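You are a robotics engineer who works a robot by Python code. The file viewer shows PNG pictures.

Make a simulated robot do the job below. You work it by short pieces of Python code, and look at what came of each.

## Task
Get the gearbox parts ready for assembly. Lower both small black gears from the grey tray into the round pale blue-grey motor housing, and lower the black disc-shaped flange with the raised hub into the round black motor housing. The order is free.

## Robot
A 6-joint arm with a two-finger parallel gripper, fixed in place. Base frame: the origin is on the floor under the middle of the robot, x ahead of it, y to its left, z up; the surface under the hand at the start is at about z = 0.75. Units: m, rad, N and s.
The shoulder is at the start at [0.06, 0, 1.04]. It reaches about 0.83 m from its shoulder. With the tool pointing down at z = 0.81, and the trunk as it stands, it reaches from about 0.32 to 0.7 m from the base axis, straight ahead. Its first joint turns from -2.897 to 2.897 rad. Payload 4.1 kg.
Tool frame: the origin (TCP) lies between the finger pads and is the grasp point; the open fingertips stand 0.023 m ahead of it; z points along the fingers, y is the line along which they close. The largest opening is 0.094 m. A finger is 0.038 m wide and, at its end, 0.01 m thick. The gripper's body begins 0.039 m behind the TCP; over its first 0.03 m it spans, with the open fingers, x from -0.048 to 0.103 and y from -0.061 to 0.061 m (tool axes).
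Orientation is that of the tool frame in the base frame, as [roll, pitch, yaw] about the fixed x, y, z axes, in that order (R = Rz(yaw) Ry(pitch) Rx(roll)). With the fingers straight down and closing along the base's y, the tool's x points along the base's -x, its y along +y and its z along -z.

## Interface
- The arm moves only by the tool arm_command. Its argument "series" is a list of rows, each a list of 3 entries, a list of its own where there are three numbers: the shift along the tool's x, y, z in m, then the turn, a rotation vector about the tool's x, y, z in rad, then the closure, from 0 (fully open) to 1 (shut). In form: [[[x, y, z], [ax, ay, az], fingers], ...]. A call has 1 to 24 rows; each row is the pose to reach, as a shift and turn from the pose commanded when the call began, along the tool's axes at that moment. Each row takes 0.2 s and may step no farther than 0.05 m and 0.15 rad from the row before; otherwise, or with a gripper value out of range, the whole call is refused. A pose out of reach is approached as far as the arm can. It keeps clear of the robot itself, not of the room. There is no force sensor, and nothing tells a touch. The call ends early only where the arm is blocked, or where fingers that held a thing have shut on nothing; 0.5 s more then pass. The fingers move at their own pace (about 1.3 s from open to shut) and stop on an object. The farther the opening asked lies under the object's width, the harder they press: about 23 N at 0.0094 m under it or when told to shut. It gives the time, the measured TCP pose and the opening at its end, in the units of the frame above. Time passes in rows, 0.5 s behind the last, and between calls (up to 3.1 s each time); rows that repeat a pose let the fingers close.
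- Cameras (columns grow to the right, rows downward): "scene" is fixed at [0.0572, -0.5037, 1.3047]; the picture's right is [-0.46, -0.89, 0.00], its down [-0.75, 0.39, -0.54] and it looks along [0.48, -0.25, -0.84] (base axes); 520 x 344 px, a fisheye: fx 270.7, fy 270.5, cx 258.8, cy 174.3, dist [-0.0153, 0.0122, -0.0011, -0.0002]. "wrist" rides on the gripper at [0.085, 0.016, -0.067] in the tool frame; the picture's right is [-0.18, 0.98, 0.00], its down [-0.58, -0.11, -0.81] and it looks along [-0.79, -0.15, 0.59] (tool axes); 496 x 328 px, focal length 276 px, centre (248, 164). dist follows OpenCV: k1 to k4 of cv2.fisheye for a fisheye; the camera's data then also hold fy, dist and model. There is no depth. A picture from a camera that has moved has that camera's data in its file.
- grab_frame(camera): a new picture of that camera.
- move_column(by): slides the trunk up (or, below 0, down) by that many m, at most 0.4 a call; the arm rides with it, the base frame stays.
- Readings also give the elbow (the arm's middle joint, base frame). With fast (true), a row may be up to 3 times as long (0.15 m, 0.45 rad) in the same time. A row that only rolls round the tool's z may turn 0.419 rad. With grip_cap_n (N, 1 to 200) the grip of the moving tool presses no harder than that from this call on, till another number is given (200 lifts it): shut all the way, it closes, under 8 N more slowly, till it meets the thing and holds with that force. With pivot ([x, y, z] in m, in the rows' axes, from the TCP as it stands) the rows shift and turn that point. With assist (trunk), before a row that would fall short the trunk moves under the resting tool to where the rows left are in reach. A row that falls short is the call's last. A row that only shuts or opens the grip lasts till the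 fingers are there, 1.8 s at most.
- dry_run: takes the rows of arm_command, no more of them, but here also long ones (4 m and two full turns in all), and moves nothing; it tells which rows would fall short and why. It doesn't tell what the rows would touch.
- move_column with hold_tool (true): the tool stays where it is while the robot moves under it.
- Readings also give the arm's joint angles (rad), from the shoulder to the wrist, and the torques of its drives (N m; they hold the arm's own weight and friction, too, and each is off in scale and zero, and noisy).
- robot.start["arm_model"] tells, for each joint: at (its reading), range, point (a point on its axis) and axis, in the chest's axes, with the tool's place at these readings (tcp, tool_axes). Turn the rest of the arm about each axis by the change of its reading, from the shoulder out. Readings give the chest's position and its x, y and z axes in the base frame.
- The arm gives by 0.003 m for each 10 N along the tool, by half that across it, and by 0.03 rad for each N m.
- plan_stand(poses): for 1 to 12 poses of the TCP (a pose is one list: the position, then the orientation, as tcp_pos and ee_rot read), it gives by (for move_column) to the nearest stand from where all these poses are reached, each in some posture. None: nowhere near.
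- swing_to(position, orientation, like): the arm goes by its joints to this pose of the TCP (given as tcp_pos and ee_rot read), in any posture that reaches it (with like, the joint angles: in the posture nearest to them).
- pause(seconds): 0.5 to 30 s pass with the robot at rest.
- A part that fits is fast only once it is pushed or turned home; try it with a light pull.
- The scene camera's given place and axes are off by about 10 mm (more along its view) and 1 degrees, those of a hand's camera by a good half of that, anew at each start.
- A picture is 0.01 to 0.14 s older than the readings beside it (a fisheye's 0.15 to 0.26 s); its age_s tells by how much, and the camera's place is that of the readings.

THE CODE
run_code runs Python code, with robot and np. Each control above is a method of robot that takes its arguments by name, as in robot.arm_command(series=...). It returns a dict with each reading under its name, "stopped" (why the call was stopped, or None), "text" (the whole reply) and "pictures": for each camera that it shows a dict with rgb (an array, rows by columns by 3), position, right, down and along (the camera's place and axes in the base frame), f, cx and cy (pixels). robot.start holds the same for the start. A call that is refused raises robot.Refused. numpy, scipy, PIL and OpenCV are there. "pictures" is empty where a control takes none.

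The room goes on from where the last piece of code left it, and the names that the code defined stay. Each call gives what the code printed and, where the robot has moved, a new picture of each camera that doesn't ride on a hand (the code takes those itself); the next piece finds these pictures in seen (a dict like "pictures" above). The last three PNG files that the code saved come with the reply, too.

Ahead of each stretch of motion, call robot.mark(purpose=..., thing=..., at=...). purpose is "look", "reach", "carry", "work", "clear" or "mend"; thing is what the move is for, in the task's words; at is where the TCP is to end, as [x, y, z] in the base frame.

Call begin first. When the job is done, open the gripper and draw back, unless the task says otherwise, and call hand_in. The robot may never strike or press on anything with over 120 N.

Request:
begin()

```text
The code runs in /workdir/runs/start0.
time: 0.0
tcp_pos: [-0.0056, -0.4051, 1.1036]
ee_rot: [-3.141, 0.0, 3.141]
width: 0.0939
joint angles: [1.731, 0.134, 0.0, 1.735, 0.0, 1.271, -1.731]
joint torques: [-0.71, -10.89, 0.28, -7.42, -0.06, -0.05, -0.04]
elbow: [0.0465, -0.0791, 1.3448]
trunk travel left (down, up): [-0.47, 0.12]
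chest position: [0.0003, 0.0003, 1.0404]
chest axes: [[1.0, -0.0002, 0.0001], [0.0002, 1.0, 0.0], [-0.0001, 0.0, 1.0]]
at 0 s; pictures: scene
```

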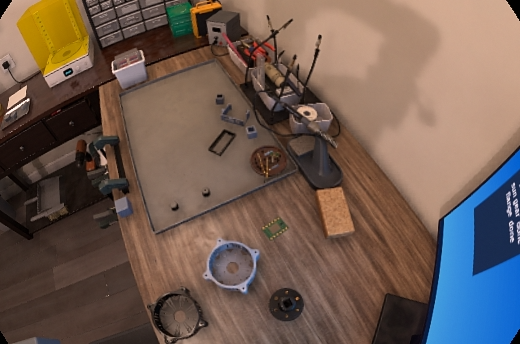

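```python
import numpy as np, cv2
from PIL import Image
s=robot.start
print({k:v for k,v in s.items() if k!='pictures'})
for k,p in s['pictures'].items():
    print(k,{a:b for a,b in p.items() if a!='rgb'})
r=robot.grab_frame(camera='wrist')
w=r['pictures']['wrist']
print({a:b for a,b in w.items() if a!='rgb'})
Image.fromarray(w['rgb']).resize((1488,984),Image.LANCZOS).save('w0.png')
sc=s['pictures']['scene']
Image.fromarray(sc['rgb']).resize((1560,1032),Image.LANCZOS).save('s0.png')
```

```text
{'stopped': None, 'text': 'time: 0.0\ntcp_pos: [-0.0056, -0.4051, 1.1036]\nee_rot: [-3.141, 0.0, 3.141]\nwidth: 0.0939\njoint angles: [1.731, 0.134, 0.0, 1.735, 0.0, 1.271, -1.731]\njoint torques: [-0.71, -10.89, 0.28, -7.42, -0.06, -0.05, -0.04]\nelbow: [0.0465, -0.0791, 1.3448]\ntrunk travel left (down, up): [-0.47, 0.12]\nchest position: [0.0003, 0.0003, 1.0404]\nchest axes: [[1.0, -0.0002, 0.0001], [0.0002, 1.0, 0.0], [-0.0001, 0.0, 1.0]]', 'time': 0.0, 'tcp_pos': [-0.0056, -0.4051, 1.1036], 'ee_rot': [-3.141, 0.0, 3.141], 'width': 0.0939, 'joint angles': [1.731, 0.134, 0.0, 1.735, 0.0, 1.271, -1.731], 'joint torques': [-0.71, -10.89, 0.28, -7.42, -0.06, -0.05, -0.04], 'elbow': [0.0465, -0.0791, 1.3448], 'trunk travel left (down, up)': [-0.47, 0.12], 'chest position': [0.0003, 0.0003, 1.0404], 'chest axes': [[1.0, -0.0002, 0.0001], [0.0002, 1.0, 0.0], [-0.0001, 0.0, 1.0]], 'arm_model': {'at': [1.73172, 0.13491, 0.0, 1.73573, -0.00017, 1.27095, -1.73137], 'range': [[-2.86234, 2.86234], [-1.46608, 2.05949], [0.0, 0.0], [0.03491, 2.56563], [-2.86234, 2.86234], [-2.00713, 2.00713], [-3.00197, 3.00197]], 'point': [[0.06, 0.0, -0.1608], [0.0601, 0.0, 0.0001], [0.058, -0.0124, 0.0929], [0.0476, -0.0768, 0.3045], [0.0294, -0.189, 0.3073], [-0.0057, -0.4051, 0.2397], [-0.0057, -0.4051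, 0.1697]], 'axis': [[-0.0001, 0.0, -1.0], [0.9871, -0.1602, 0.0], [0.0, 0.0, 0.0], [0.9871, -0.1602, 0.0], [-0.153, -0.9431, -0.2953], [0.9871, -0.1601, -0.0001], [-0.0001, 0.0, -1.0]], 'slides': [False, False, False, False, False, False, False], 'tcp': [-0.0057, -0.4051, 0.0627], 'tool_axes': [[-1.0, 0.0002, 0.0001], [0.0002, 1.0, 0.0], [-0.0001, 0.0, -1.0]]}}
scene {'position': array([ 0.0572, -0.5037,  1.3047]), 'right': array([-0.4579, -0.889 ,  0.    ]), 'down': array([-0.7484,  0.3854, -0.5397]), 'along': array([ 0.4798, -0.2471, -0.8418]), 'f': 270.7, 'cx': 258.8, 'cy': 174.3, 'fy': 270.5, 'dist': array([-0.0153,  0.0122, -0.0011, -0.0002]), 'model': 'fisheye', 'age_s': 0.201}
wrist {'position': array([-0.09  , -0.3889,  1.1705]), 'right': array([0.1852, 0.9827, 0.0013]), 'down': array([ 0.5807, -0.1106,  0.8066]), 'along': array([ 0.7927, -0.1487, -0.5911]), 'f': 275.5, 'cx': 248.0, 'cy': 164.0, 'age_s': 0.113}
{'position': array([-0.09  , -0.3889,  1.1705]), 'right': array([0.1852, 0.9827, 0.0013]), 'down': array([ 0.5807, -0.1106,  0.8066]), 'along': array([ 0.7927, -0.1487, -0.5911]), 'f': 275.5, 'cx': 248.0, 'cy': 164.0, 'age_s': 0.113}
at 0 s; pictures: w0.png, s0.png
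```

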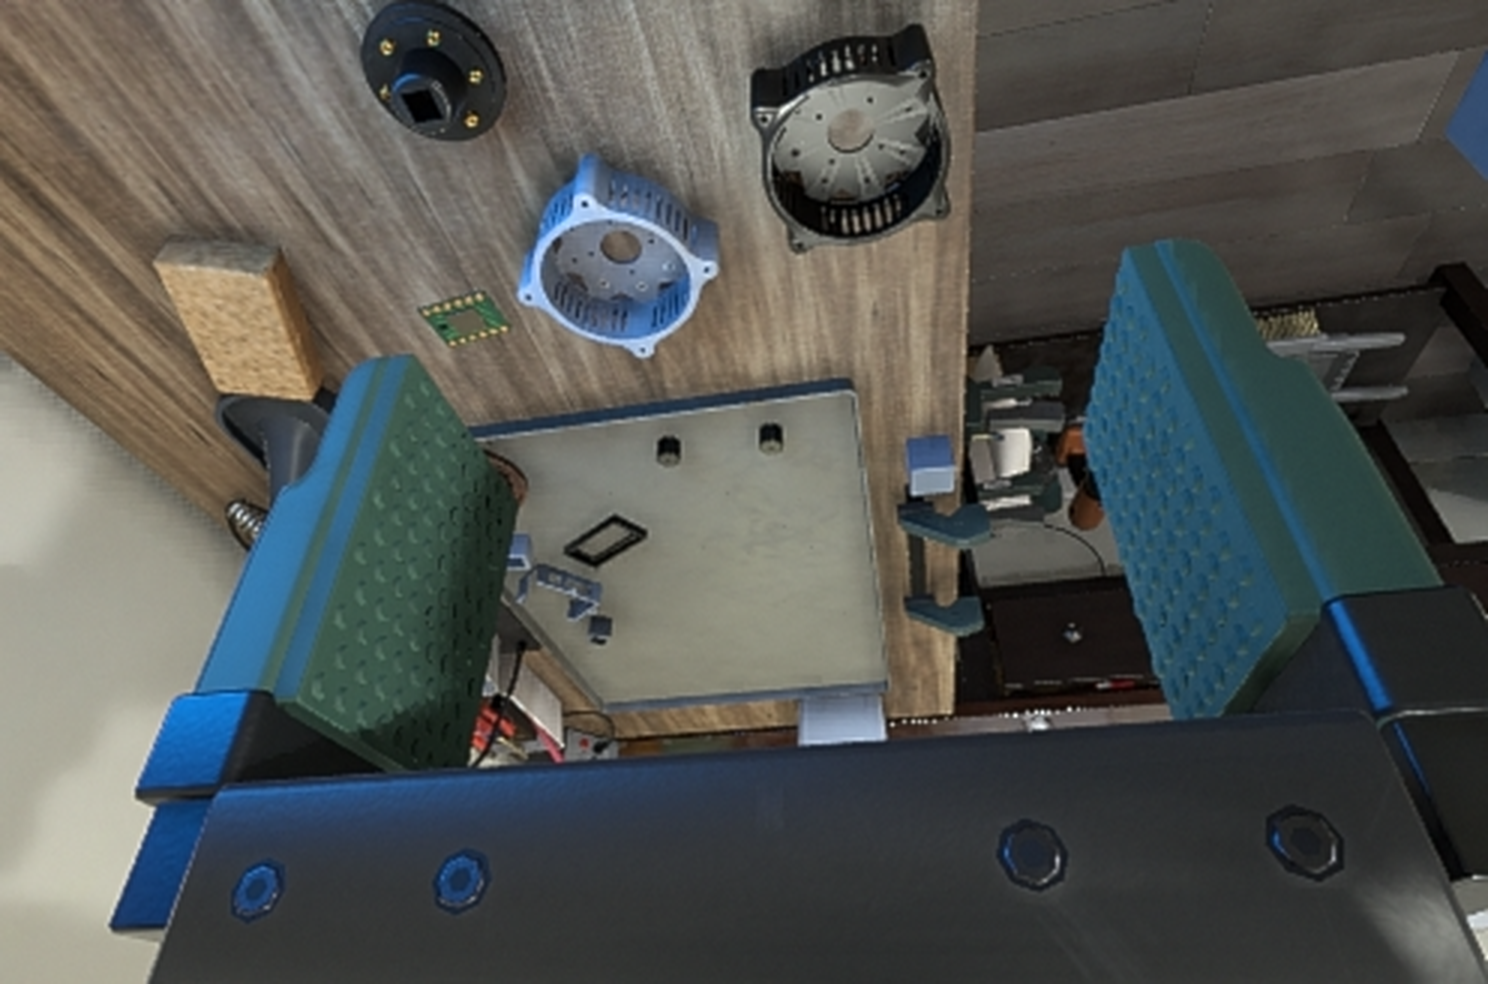

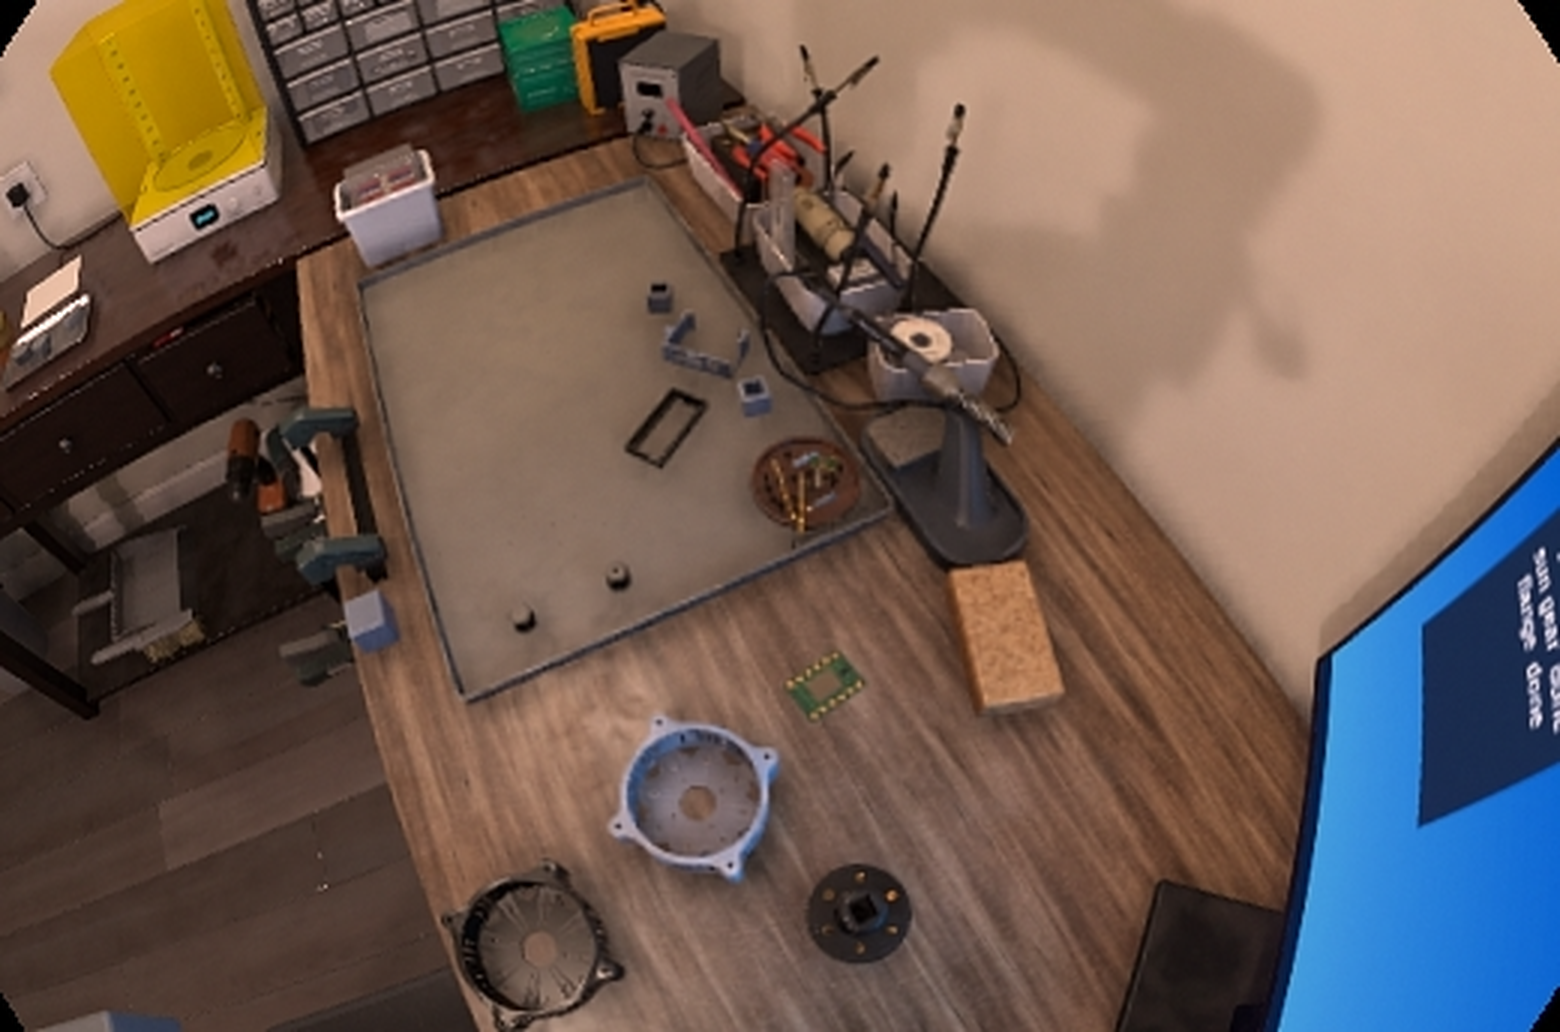

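```python
def crop(p,x0,y0,x1,y1,k,name,grid=True,gamma=1.0):
    a=p['rgb'][y0:y1,x0:x1]
    if gamma!=1: a=(255*(a/255.)**gamma).astype(np.uint8)
    im=cv2.resize(a,None,fx=k,fy=k,interpolation=cv2.INTER_CUBIC)
    if grid:
        for x in range((x0+9)//10*10,x1,10):
            X=int((x-x0+.5)*k); cv2.line(im,(X,0),(X,8),(255,255,0),1); cv2.putText(im,str(x),(X-12,20),0,0.4,(255,255,0),1)
        for y in range((y0+9)//10*10,y1,10):
            Y=int((y-y0+.5)*k); cv2.line(im,(0,Y),(8,Y),(255,255,0),1); cv2.putText(im,str(y),(10,Y+4),0,0.4,(255,255,0),1)
    Image.fromarray(im).save(name); return im
def avg(cam,n=6):
    ps=[robot.grab_frame(camera=cam)['pictures'][cam] for i in range(n)]
    p=dict(ps[-1]); p['rgb']=np.mean([q['rgb'].astype(float) for q in ps],0).round().astype(np.uint8); return p
S0=avg('scene'); W0=avg('wrist')
crop(S0,135,225,315,344,8,'a.png',gamma=0.75)
crop(W0,110,0,330,165,7,'b.png',gamma=0.75)
crop(S0,140,170,240,240,12,'c.png',gamma=0.75)
```

```text
at 0 s; pictures: a.png, b.png, c.png
```

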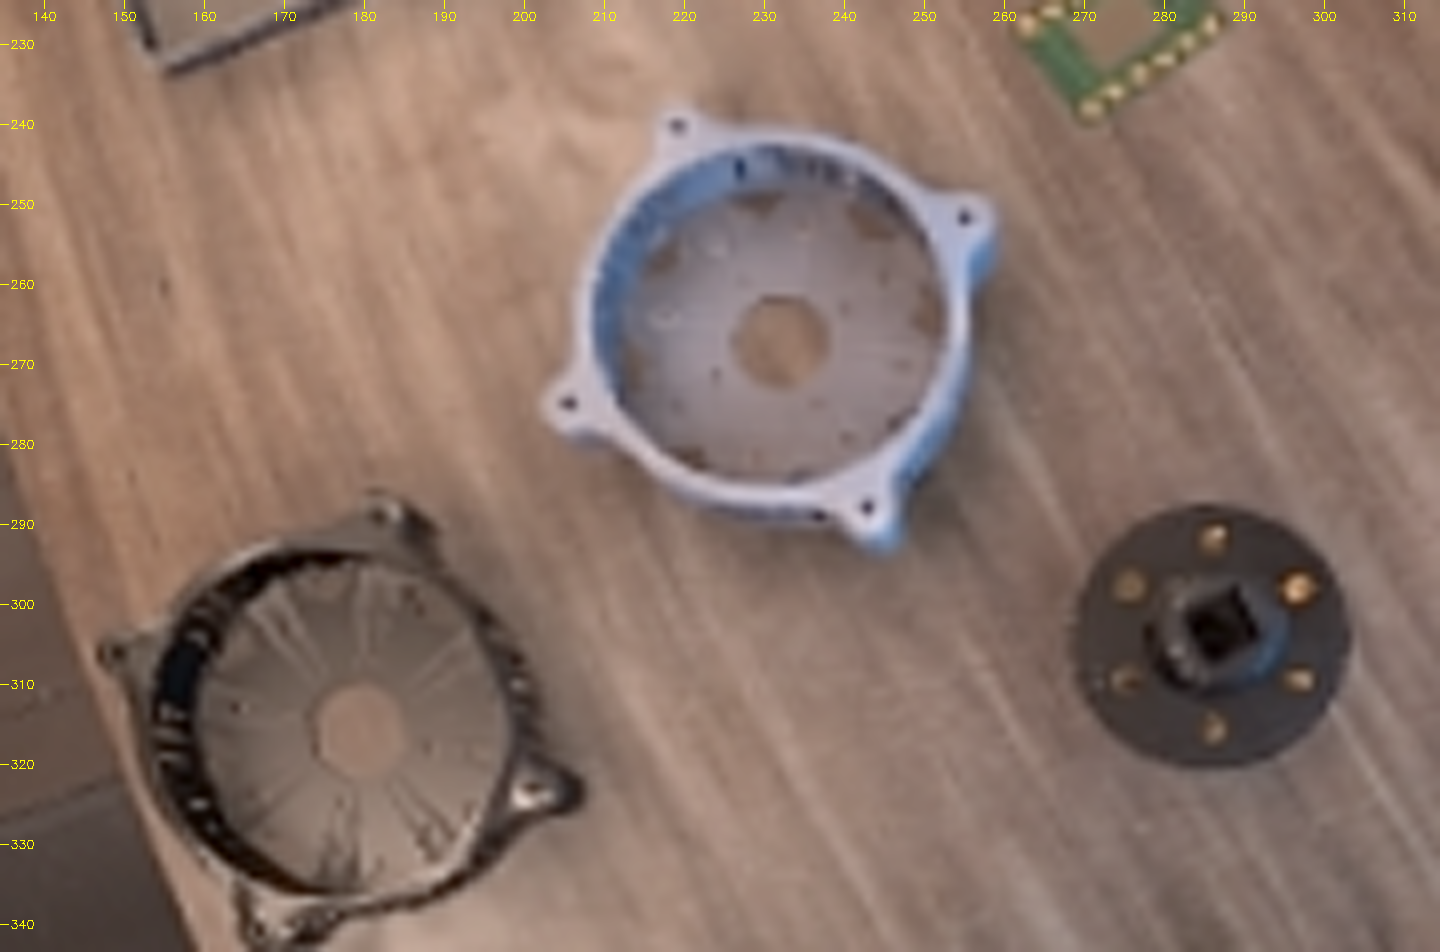

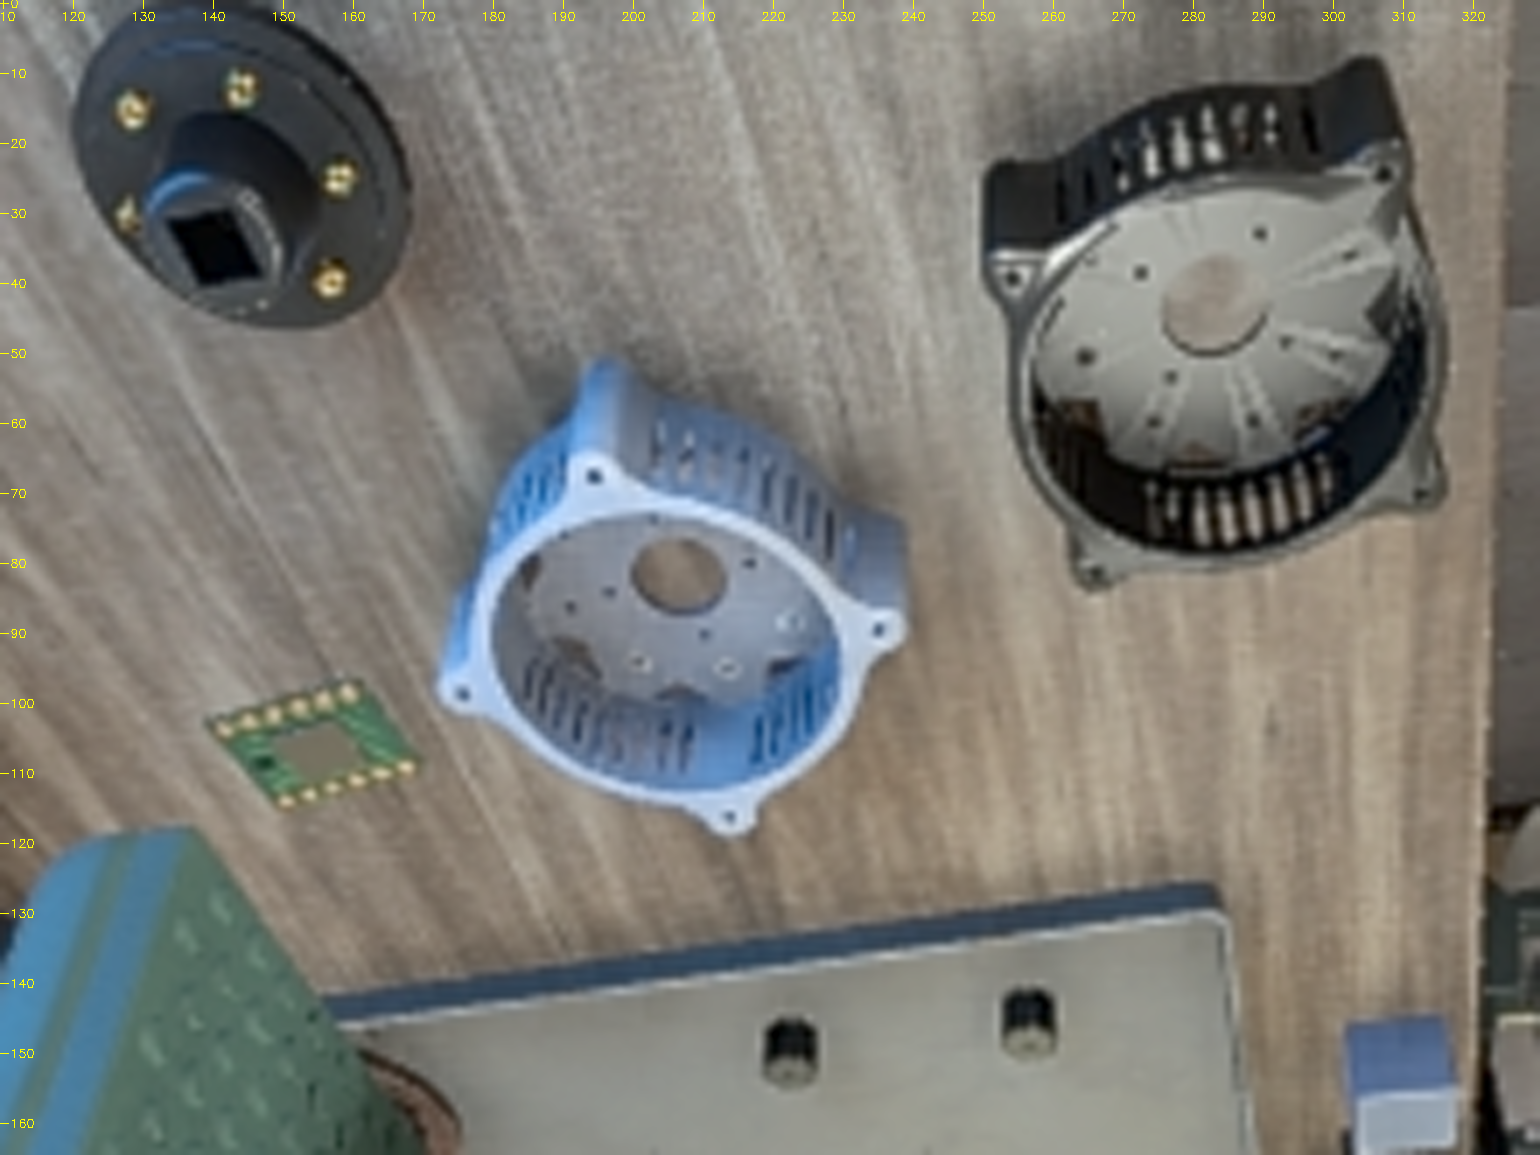

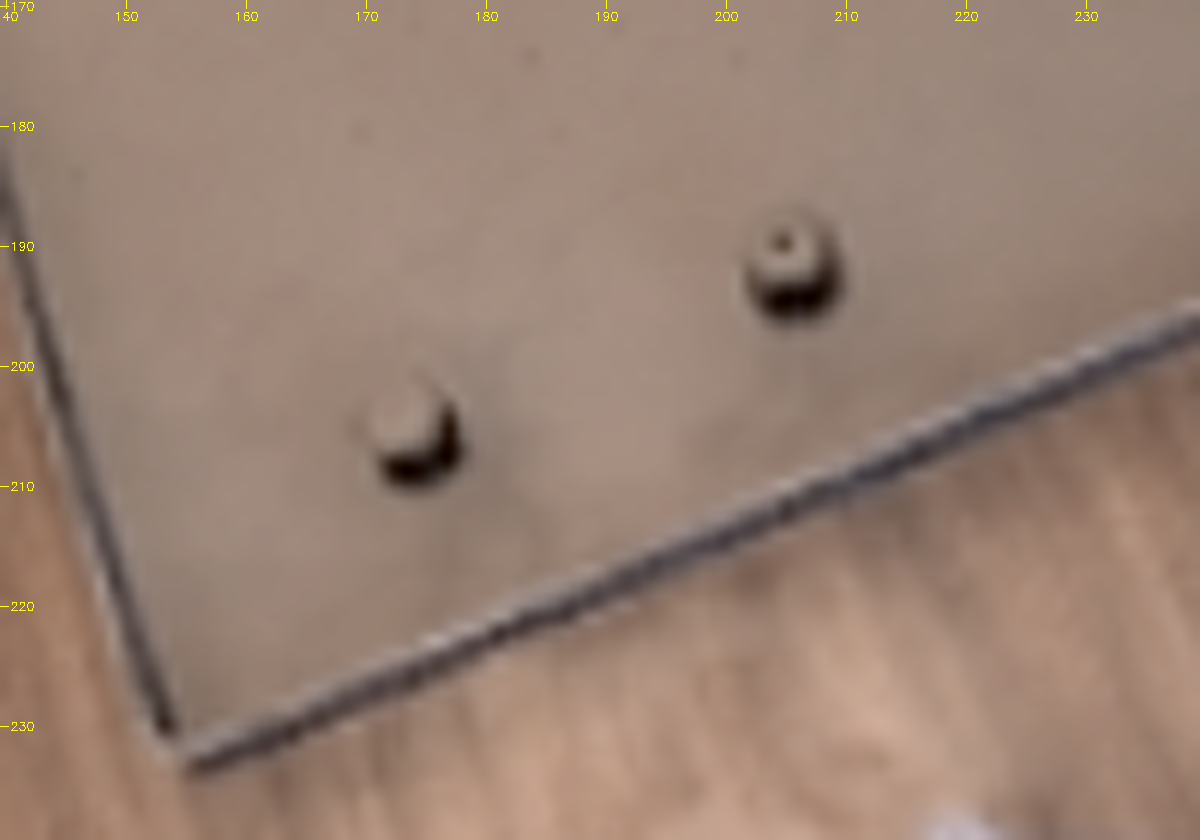

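```python
from scipy.spatial.transform import Rotation as Rot
from scipy.optimize import least_squares
np.set_printoptions(precision=4,suppress=True,linewidth=150)
def camR(p): return np.stack([p['right'],p['down'],p['along']],1)
def rayc(p,u,v):
    if p.get('model')=='fisheye':
        K=np.array([[p['f'],0,p['cx']],[0,p['fy'],p['cy']],[0,0,1.]])
        q=cv2.fisheye.undistortPoints(np.array([[[u,v]]],float),K,np.array(p['dist'],float))[0,0]
    else: q=[(u-p['cx'])/p['f'],(v-p['cy'])/p['f']]
    d=np.array([q[0],q[1],1.]); return d/np.linalg.norm(d)
def ray(p,u,v): return camR(p)@rayc(p,u,v)
def onz(p,u,v,z):
    d=ray(p,u,v); return p['position']+d*(z-p['position'][2])/d[2]
def proj(p,X):
    X=np.atleast_2d(X); c=(X-p['position'])@camR(p)
    if p.get('model')=='fisheye':
        K=np.array([[p['f'],0,p['cx']],[0,p['fy'],p['cy']],[0,0,1.]])
        return cv2.fisheye.distortPoints((c[:,:2]/c[:,2:])[None].copy(),K,np.array(p['dist'],float))[0]
    return c[:,:2]/c[:,2:]*p['f']+[p['cx'],p['cy']]
def tri(obs):
    A=np.zeros((3,3));b=np.zeros(3)
    for p,(u,v) in obs:
        d=ray(p,u,v);M=np.eye(3)-np.outer(d,d);A+=M;b+=M@p['position']
    X=np.linalg.solve(A,b); return X,[ (proj(p,X)[0]-uv).round(1) for p,uv in obs]
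sa=lambda X,Y:(135+X/8-.5,225+Y/8-.5)
wb=lambda X,Y:(110+X/7-.5,Y/7-.5)
scc=lambda X,Y:(140+X/12-.5,170+Y/12-.5)
C={'b1':(sa(678,125),wb(730,817)),'b2':(sa(965,217),wb(462,694)),'b3':(sa(867,507),wb(595,476)),'b4':(sa(569,403),wb(879,629)),'bc':(sa(780,342),wb(679,576)),
'k1':(sa(379,515),wb(1096,573)),'k2':(sa(533,790),wb(1012,278)),'k3':(sa(260,930),wb(1383,173)),'k4':(sa(117,655),wb(1422,492)),'kc':(sa(361,731),wb(1215,305)),
'fh':(sa(1220,625),wb(215,247)),'f1':(sa(1297,587),wb(127,215)),'f2':(sa(1298,680),wb(132,109)),'f3':(sa(1213,728),wb(241,89)),'f4':(sa(1127,680),wb(339,178)),'f5':(sa(1130,586),wb(330,282)),
'g1':(scc(405,418),wb(1029,1040)),'g2':(scc(785,243),wb(791,1070)),'p1':(sa(1090,108),wb(222,728)),'p2':(sa(1028,22),wb(348,691))}
for k,(a,b) in C.items():
    print(k,*tri([(S0,a),(W0,b)]),'|',onz(S0,*a,.75),onz(W0,*b,.75))
```

```text
b1 [ 0.2393 -0.5124  0.8111] [array([0.2, 0.1]), array([0.1, 0.2])] | [ 0.2623 -0.5133  0.75  ] [ 0.2947 -0.5336  0.75  ]
b2 [ 0.1879 -0.5634  0.812 ] [array([0.1, 0.1]), array([0. , 0.1])] | [ 0.2046 -0.5709  0.75  ] [ 0.2356 -0.5936  0.75  ]
b3 [ 0.1356 -0.5118  0.8143] [array([-0.1,  0.1]), array([-0.2,  0. ])] | [ 0.1458 -0.5132  0.75  ] [ 0.1763 -0.5336  0.75  ]
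b4 [ 0.1865 -0.4613  0.8139] [array([0.2, 0.1]), array([0.2, 0.2])] | [ 0.2038 -0.4554  0.75  ] [ 0.2355 -0.4745  0.75  ]
bc [ 0.1872 -0.5121  0.7812] [array([0.2, 0.1]), array([0.1, 0.2])] | [ 0.1954 -0.5124  0.75  ] [ 0.209  -0.5222  0.75  ]
k1 [ 0.1791 -0.4101  0.816 ] [array([0.4, 0.1]), array([0.4, 0.3])] | [ 0.1962 -0.3968  0.75  ] [ 0.2284 -0.4147  0.75  ]
k2 [ 0.1067 -0.417   0.8187] [array([0.2, 0.1]), array([0.2, 0.2])] | [ 0.114  -0.4045  0.75  ] [ 0.1447 -0.4227  0.75  ]
k3 [ 0.0991 -0.3466  0.8204] [array([0.6, 0.1]), array([0.8, 0.5])] | [ 0.106  -0.3226  0.75  ] [ 0.1361 -0.3392  0.75  ]
k4 [ 0.1707 -0.3388  0.8178] [array([0.8, 0.2]), array([0.9, 0.5])] | [ 0.1875 -0.3142  0.75  ] [ 0.2194 -0.3308  0.75  ]
kc [ 0.1389 -0.3785  0.786 ] [array([0.2, 0.1]), array([0.2, 0.2])] | [ 0.145  -0.3695  0.75  ] [ 0.1598 -0.3778  0.75  ]
fh [ 0.0756 -0.5683  0.8107] [array([-0.6, -0. ]), array([-0.8, -0.2])] | [ 0.0773 -0.5773  0.75  ] [ 0.1042 -0.5976  0.75  ]
f1 [ 0.0752 -0.5913  0.792 ] [array([-0.3,  0. ]), array([-0.5, -0.1])] | [ 0.0764 -0.599   0.75  ] [ 0.0938 -0.6131  0.75  ]
f2 [ 0.056  -0.5799  0.7921] [array([-0.7, -0.1]), array([-1.1, -0.4])] | [ 0.055  -0.5874  0.75  ] [ 0.073  -0.5999  0.75  ]
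f3 [ 0.0556 -0.557   0.794 ] [array([-0.8, -0.1]), array([-1.2, -0.4])] | [ 0.0546 -0.5629  0.75  ] [ 0.0735 -0.5752  0.75  ]
f4 [ 0.0748 -0.5456  0.7946] [array([-0.5, -0. ]), array([-0.7, -0.2])] | [ 0.0758 -0.5502  0.75  ] [ 0.0948 -0.5633  0.75  ]
f5 [ 0.0943 -0.5568  0.7946] [array([-0.5, -0. ]), array([-0.7, -0.2])] | [ 0.0971 -0.5624  0.75  ] [ 0.1167 -0.5759  0.75  ]
g1 [ 0.3634 -0.4541  0.7938] [array([0.6, 0.2]), array([0.5, 0.4])] | [ 0.3909 -0.4486  0.75  ] [ 0.4143 -0.4627  0.75  ]
g2 [ 0.3678 -0.5311  0.7904] [array([0.5, 0.2]), array([0.4, 0.3])] | [ 0.3932 -0.5324  0.75  ] [ 0.415  -0.5469  0.75  ]
p1 [ 0.1869 -0.6087  0.8235] [array([6.3, 1.8]), array([7.3, 3.4])] | [ 0.2167 -0.6148  0.75  ] [ 0.2346 -0.6653  0.75  ]
p2 [ 0.2413 -0.6205  0.7439] [array([4.6, 1.3]), array([5.1, 2.5])] | [ 0.2467 -0.6116  0.75  ] [ 0.2287 -0.6243  0.75  ]
at 0 s; pictures: none, as the robot has not moved
```

```python
def Rof(r): return Rot.from_euler('xyz',r['ee_rot']).as_matrix()
r0=robot.grab_frame(camera='wrist'); print(r0['text'])
T0=np.array(s['tcp_pos']);R0=Rof(s)
print(R0.T@(W0['position']-T0), R0.T@camR(W0))
im=crop(W0,40,105,190,275,7,'a.png',gamma=0.8)
im2=crop(W0,345,65,496,255,7,'b.png',gamma=0.8)
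for sy in(-1,1):
  for x in(-.019,.019):
    for y in (.047,.057):
      print(sy*y,x,proj(W0,T0+R0@[x,sy*y,.023]))
P=[[.08,-.575,.79],[.145,-.37,.79],[.39,-.45,.775],[.40,-.535,.775],[.40,-.535,.87],[.195,-.512,.78],[.145,-.37,.9]]
print(robot.plan_stand(poses=[p+[-3.1416,0,3.1416] for p in P])['text'])
```

```text
taken
[ 0.0844  0.0161 -0.0669] [[-0.1846 -0.5808 -0.7928]
 [ 0.9828 -0.1107 -0.1479]
 [-0.0019 -0.8065  0.5912]]
-0.047 -0.019 [[165.802  153.5687]]
-0.057 -0.019 [[148.0826 155.7647]]
-0.047 0.019 [[127.2418  97.6463]]
-0.057 0.019 [[105.4058 101.1275]]
0.047 -0.019 [[351.9832 130.495 ]]
0.057 -0.019 [[374.1494 127.7479]]
0.047 0.019 [[363.9288  59.9125]]
0.057 0.019 [[393.0213  55.2744]]
by: None
at 0 s; pictures: scene, a.png, b.png
```

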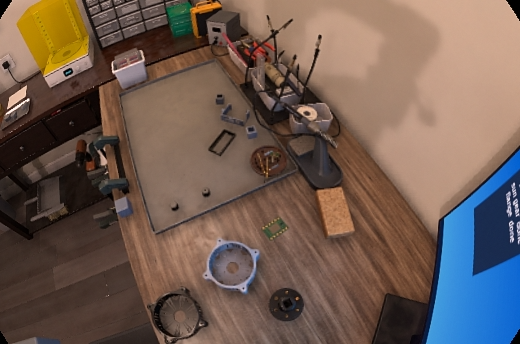

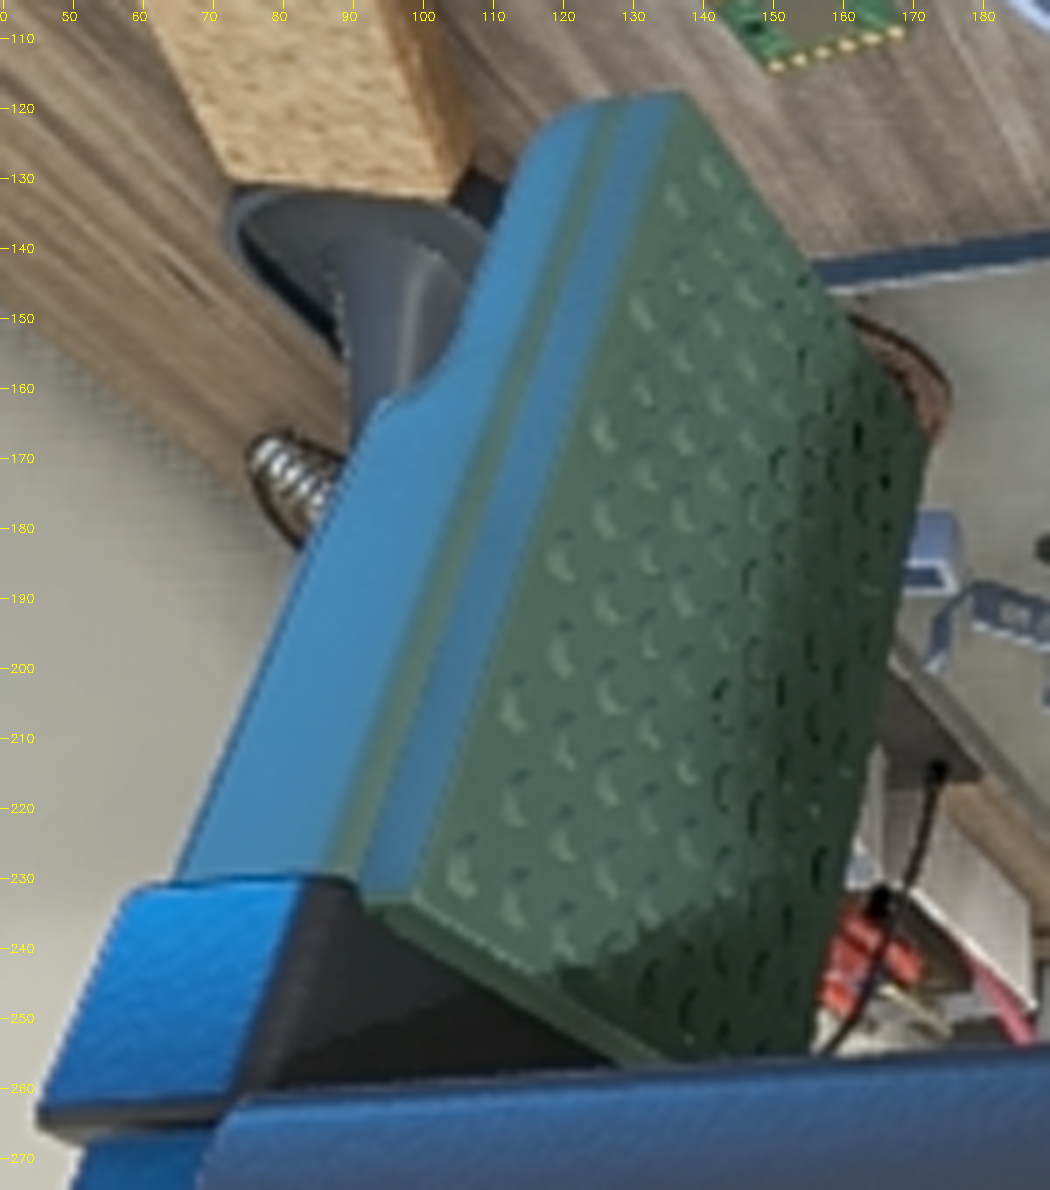

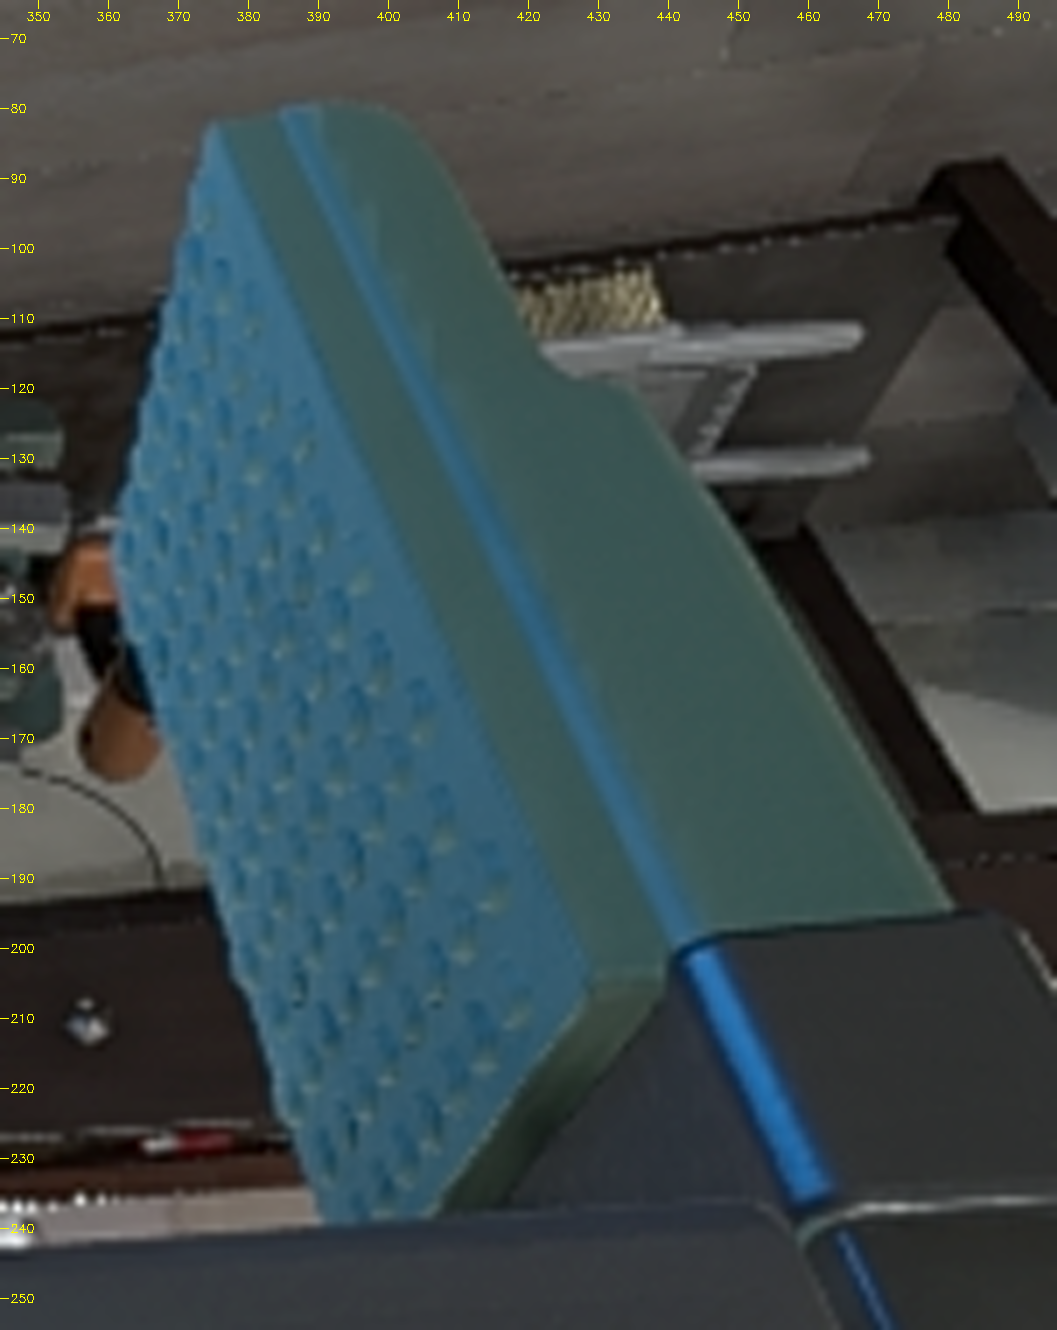

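```python
for p in P:
    print(p,robot.plan_stand(poses=[p+[-3.1416,0,3.1416]])['text'])
    print(robot.dry_run(series=[[list(R0.T@(np.array(p)-T0)),[0,0,0],0]])['text'])
```

```text
[0.08, -0.575, 0.79] by: 0.0
every row is in reach
[0.145, -0.37, 0.79] by: 0.0
every row is in reach
[0.39, -0.45, 0.775] by: -0.1
every row is in reach
[0.4, -0.535, 0.775] by: None
every row is in reach
[0.4, -0.535, 0.87] by: None
every row is in reach
[0.195, -0.512, 0.78] by: -0.1
every row is in reach
[0.145, -0.37, 0.9] by: 0.0
every row is in reach
at 0 s; pictures: scene
```

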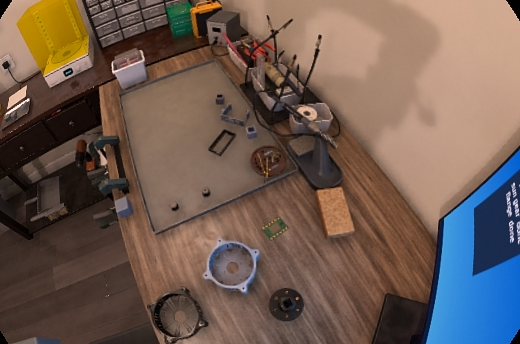

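```python
from scipy.spatial.transform import Slerp
from scipy.interpolate import PchipInterpolator
cmd={'T':T0.copy(),'R':R0.copy(),'g':0.0}
def Ryaw(a=0.): return Rot.from_euler('z',a).as_matrix()@np.diag([-1.,1,-1])
def gw(w): return float(np.clip(1-w/0.094,0,1))
def mkpath(wps,R=None,g=None,vmax=0.042,acc=0.016,rad=0.04,gspan=(0,1),rspan=(0,1),vend=None):
    pts=[cmd['T']]+[np.array(p,float) for p in wps]
    dense=[pts[0]]
    for i in range(1,len(pts)-1):
        a,b,c=pts[i-1],pts[i],pts[i+1]
        la,lc=np.linalg.norm(a-b),np.linalg.norm(c-b)
        p0=b+(a-b)/la*min(rad,la/2);p2=b+(c-b)/lc*min(rad,lc/2)
        for t in np.linspace(0,1,20): dense.append((1-t)**2*p0+2*t*(1-t)*b+t*t*p2)
    dense.append(pts[-1]);dense=np.array(dense)
    sl=np.r_[0,np.cumsum(np.linalg.norm(np.diff(dense,axis=0),axis=1)+1e-9)];L=sl[-1]
    R=cmd['R'] if R is None else R; g=cmd['g'] if g is None else g
    rv=Rot.from_matrix(cmd['R'].T@R).as_rotvec()
    dec=vend or acc
    for n in range(1,25):
        i=np.arange(n); v=np.minimum(np.minimum((i+.7)*acc,(n-i-.5)*dec),vmax)
        if v.sum()<L: continue
        ss=np.cumsum(v)/v.sum()
        fr=np.clip((ss-rspan[0])/(rspan[1]-rspan[0]),0,1)
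        if np.diff(np.r_[0,fr]).max()*np.linalg.norm(rv)<0.145: break
    else: raise Exception('too long')
    out=[]
    for u,f in zip(ss,fr):
        T=np.array([np.interp(u*L,sl,dense[:,k]) for k in range(3)])
        out.append((T,cmd['R']@Rot.from_rotvec(rv*f).as_matrix(),cmd['g']+(g-cmd['g'])*np.clip((u-gspan[0])/(gspan[1]-gspan[0]),0,1)))
    return out
def rows(path): return [[list(map(float,cmd['R'].T@(T-cmd['T']))),list(map(float,Rot.from_matrix(cmd['R'].T@R).as_rotvec())),float(g)] for T,R,g in path]
def run(path,**kw):
    global last
    r=robot.arm_command(series=rows(path),**kw); last=r
    cmd['T'],cmd['R'],cmd['g']=path[-1]
    print(len(path),'rows; cmd',cmd['T'],'stopped',r['stopped']);print(r['text'])
    return r
W0['T']=T0;W0['R']=R0;W0['w']=s['width']
def wpic(n=5):
    p=avg('wrist',n);p['T']=np.array(last['tcp_pos']);p['R']=Rof(last);p['w']=last['width'];return p
def full(p,name,k=3): crop(p,0,0,p['rgb'].shape[1],p['rgb'].shape[0],k,name,grid=False,gamma=.85)
robot.mark(purpose='reach',thing='black disc-shaped flange',at=[0.055,-0.56,0.90])
run(mkpath([[0.055,-0.56,0.90]],R=Ryaw(0),g=gw(0.07)))
W1=wpic();full(W1,'a.png')
```

```text
9 rows; cmd [ 0.055 -0.56   0.9  ] stopped None
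time: 2.3
tcp_pos: [0.0545, -0.5603, 0.8968]
ee_rot: [-3.141, 0.003, -3.141]
width: 0.0702
joint angles: [1.581, 0.833, 0.0, 1.297, 0.003, 1.012, -1.583]
joint torques: [-0.06, -18.85, 0.41, -6.55, 0.01, -0.09, -0.08]
elbow: [0.0548, -0.2533, 1.2248]
joints allow a turn about the tool's z of: [4.538, -1.396]
trunk travel left (down, up): [-0.47, 0.12]
chest position: [0.0003, 0.0002, 1.0404]
chest axes: [[1.0, 0.0, 0.0001], [0.0, 1.0, 0.0001], [-0.0001, -0.0001, 1.0]]
at 2 s; pictures: scene, a.png
```

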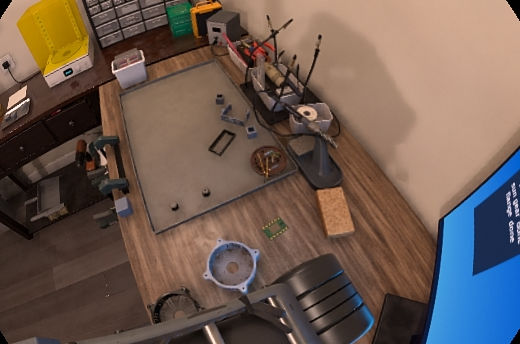

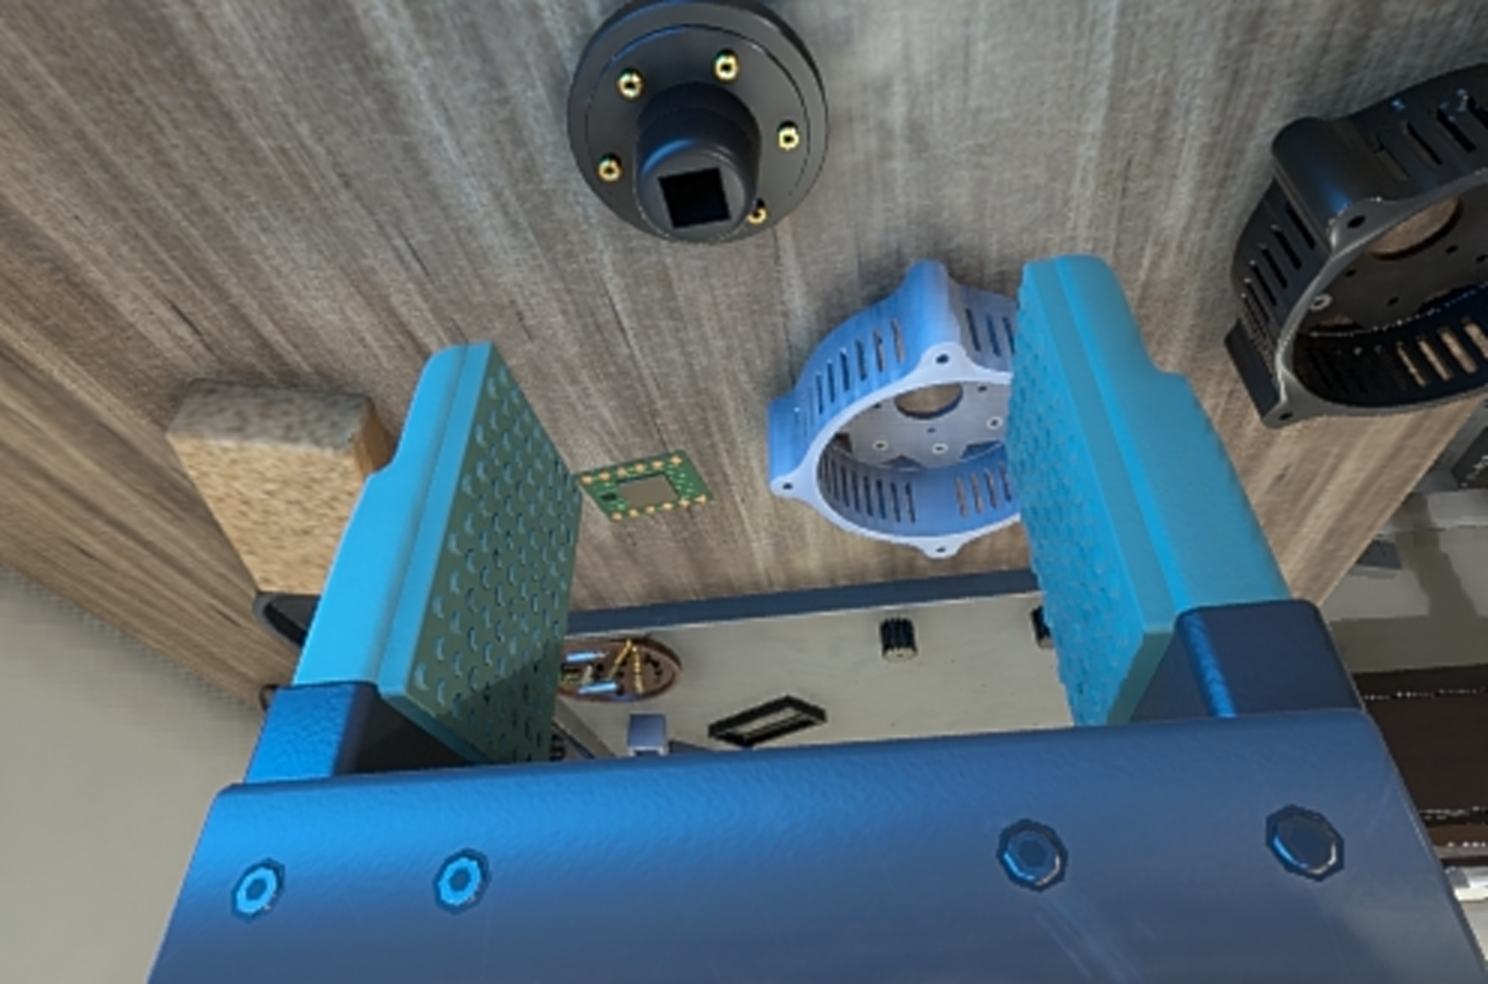

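```python
print({a:b for a,b in W1.items() if a!='rgb'})
crop(W1,180,0,285,90,12,'a.png',gamma=0.7)
crop(W1,135,75,400,250,6,'b.png',gamma=0.9)
crop(W1,400,15,496,150,8,'c.png',gamma=0.6)
```

```text
{'position': array([-0.0311, -0.5438,  0.9646]), 'right': array([0.1858, 0.9825, 0.    ]), 'down': array([ 0.5784, -0.1094,  0.8084]), 'along': array([ 0.7943, -0.1503, -0.5887]), 'f': 275.5, 'cx': 248.0, 'cy': 164.0, 'age_s': 0.107, 'T': array([ 0.0545, -0.5603,  0.8968]), 'R': array([[-1.    , -0.0006,  0.003 ],
       [-0.0006,  1.    , -0.0006],
       [-0.003 , -0.0006, -1.    ]]), 'w': 0.0702}
at 2 s; pictures: a.png, b.png, c.png
```

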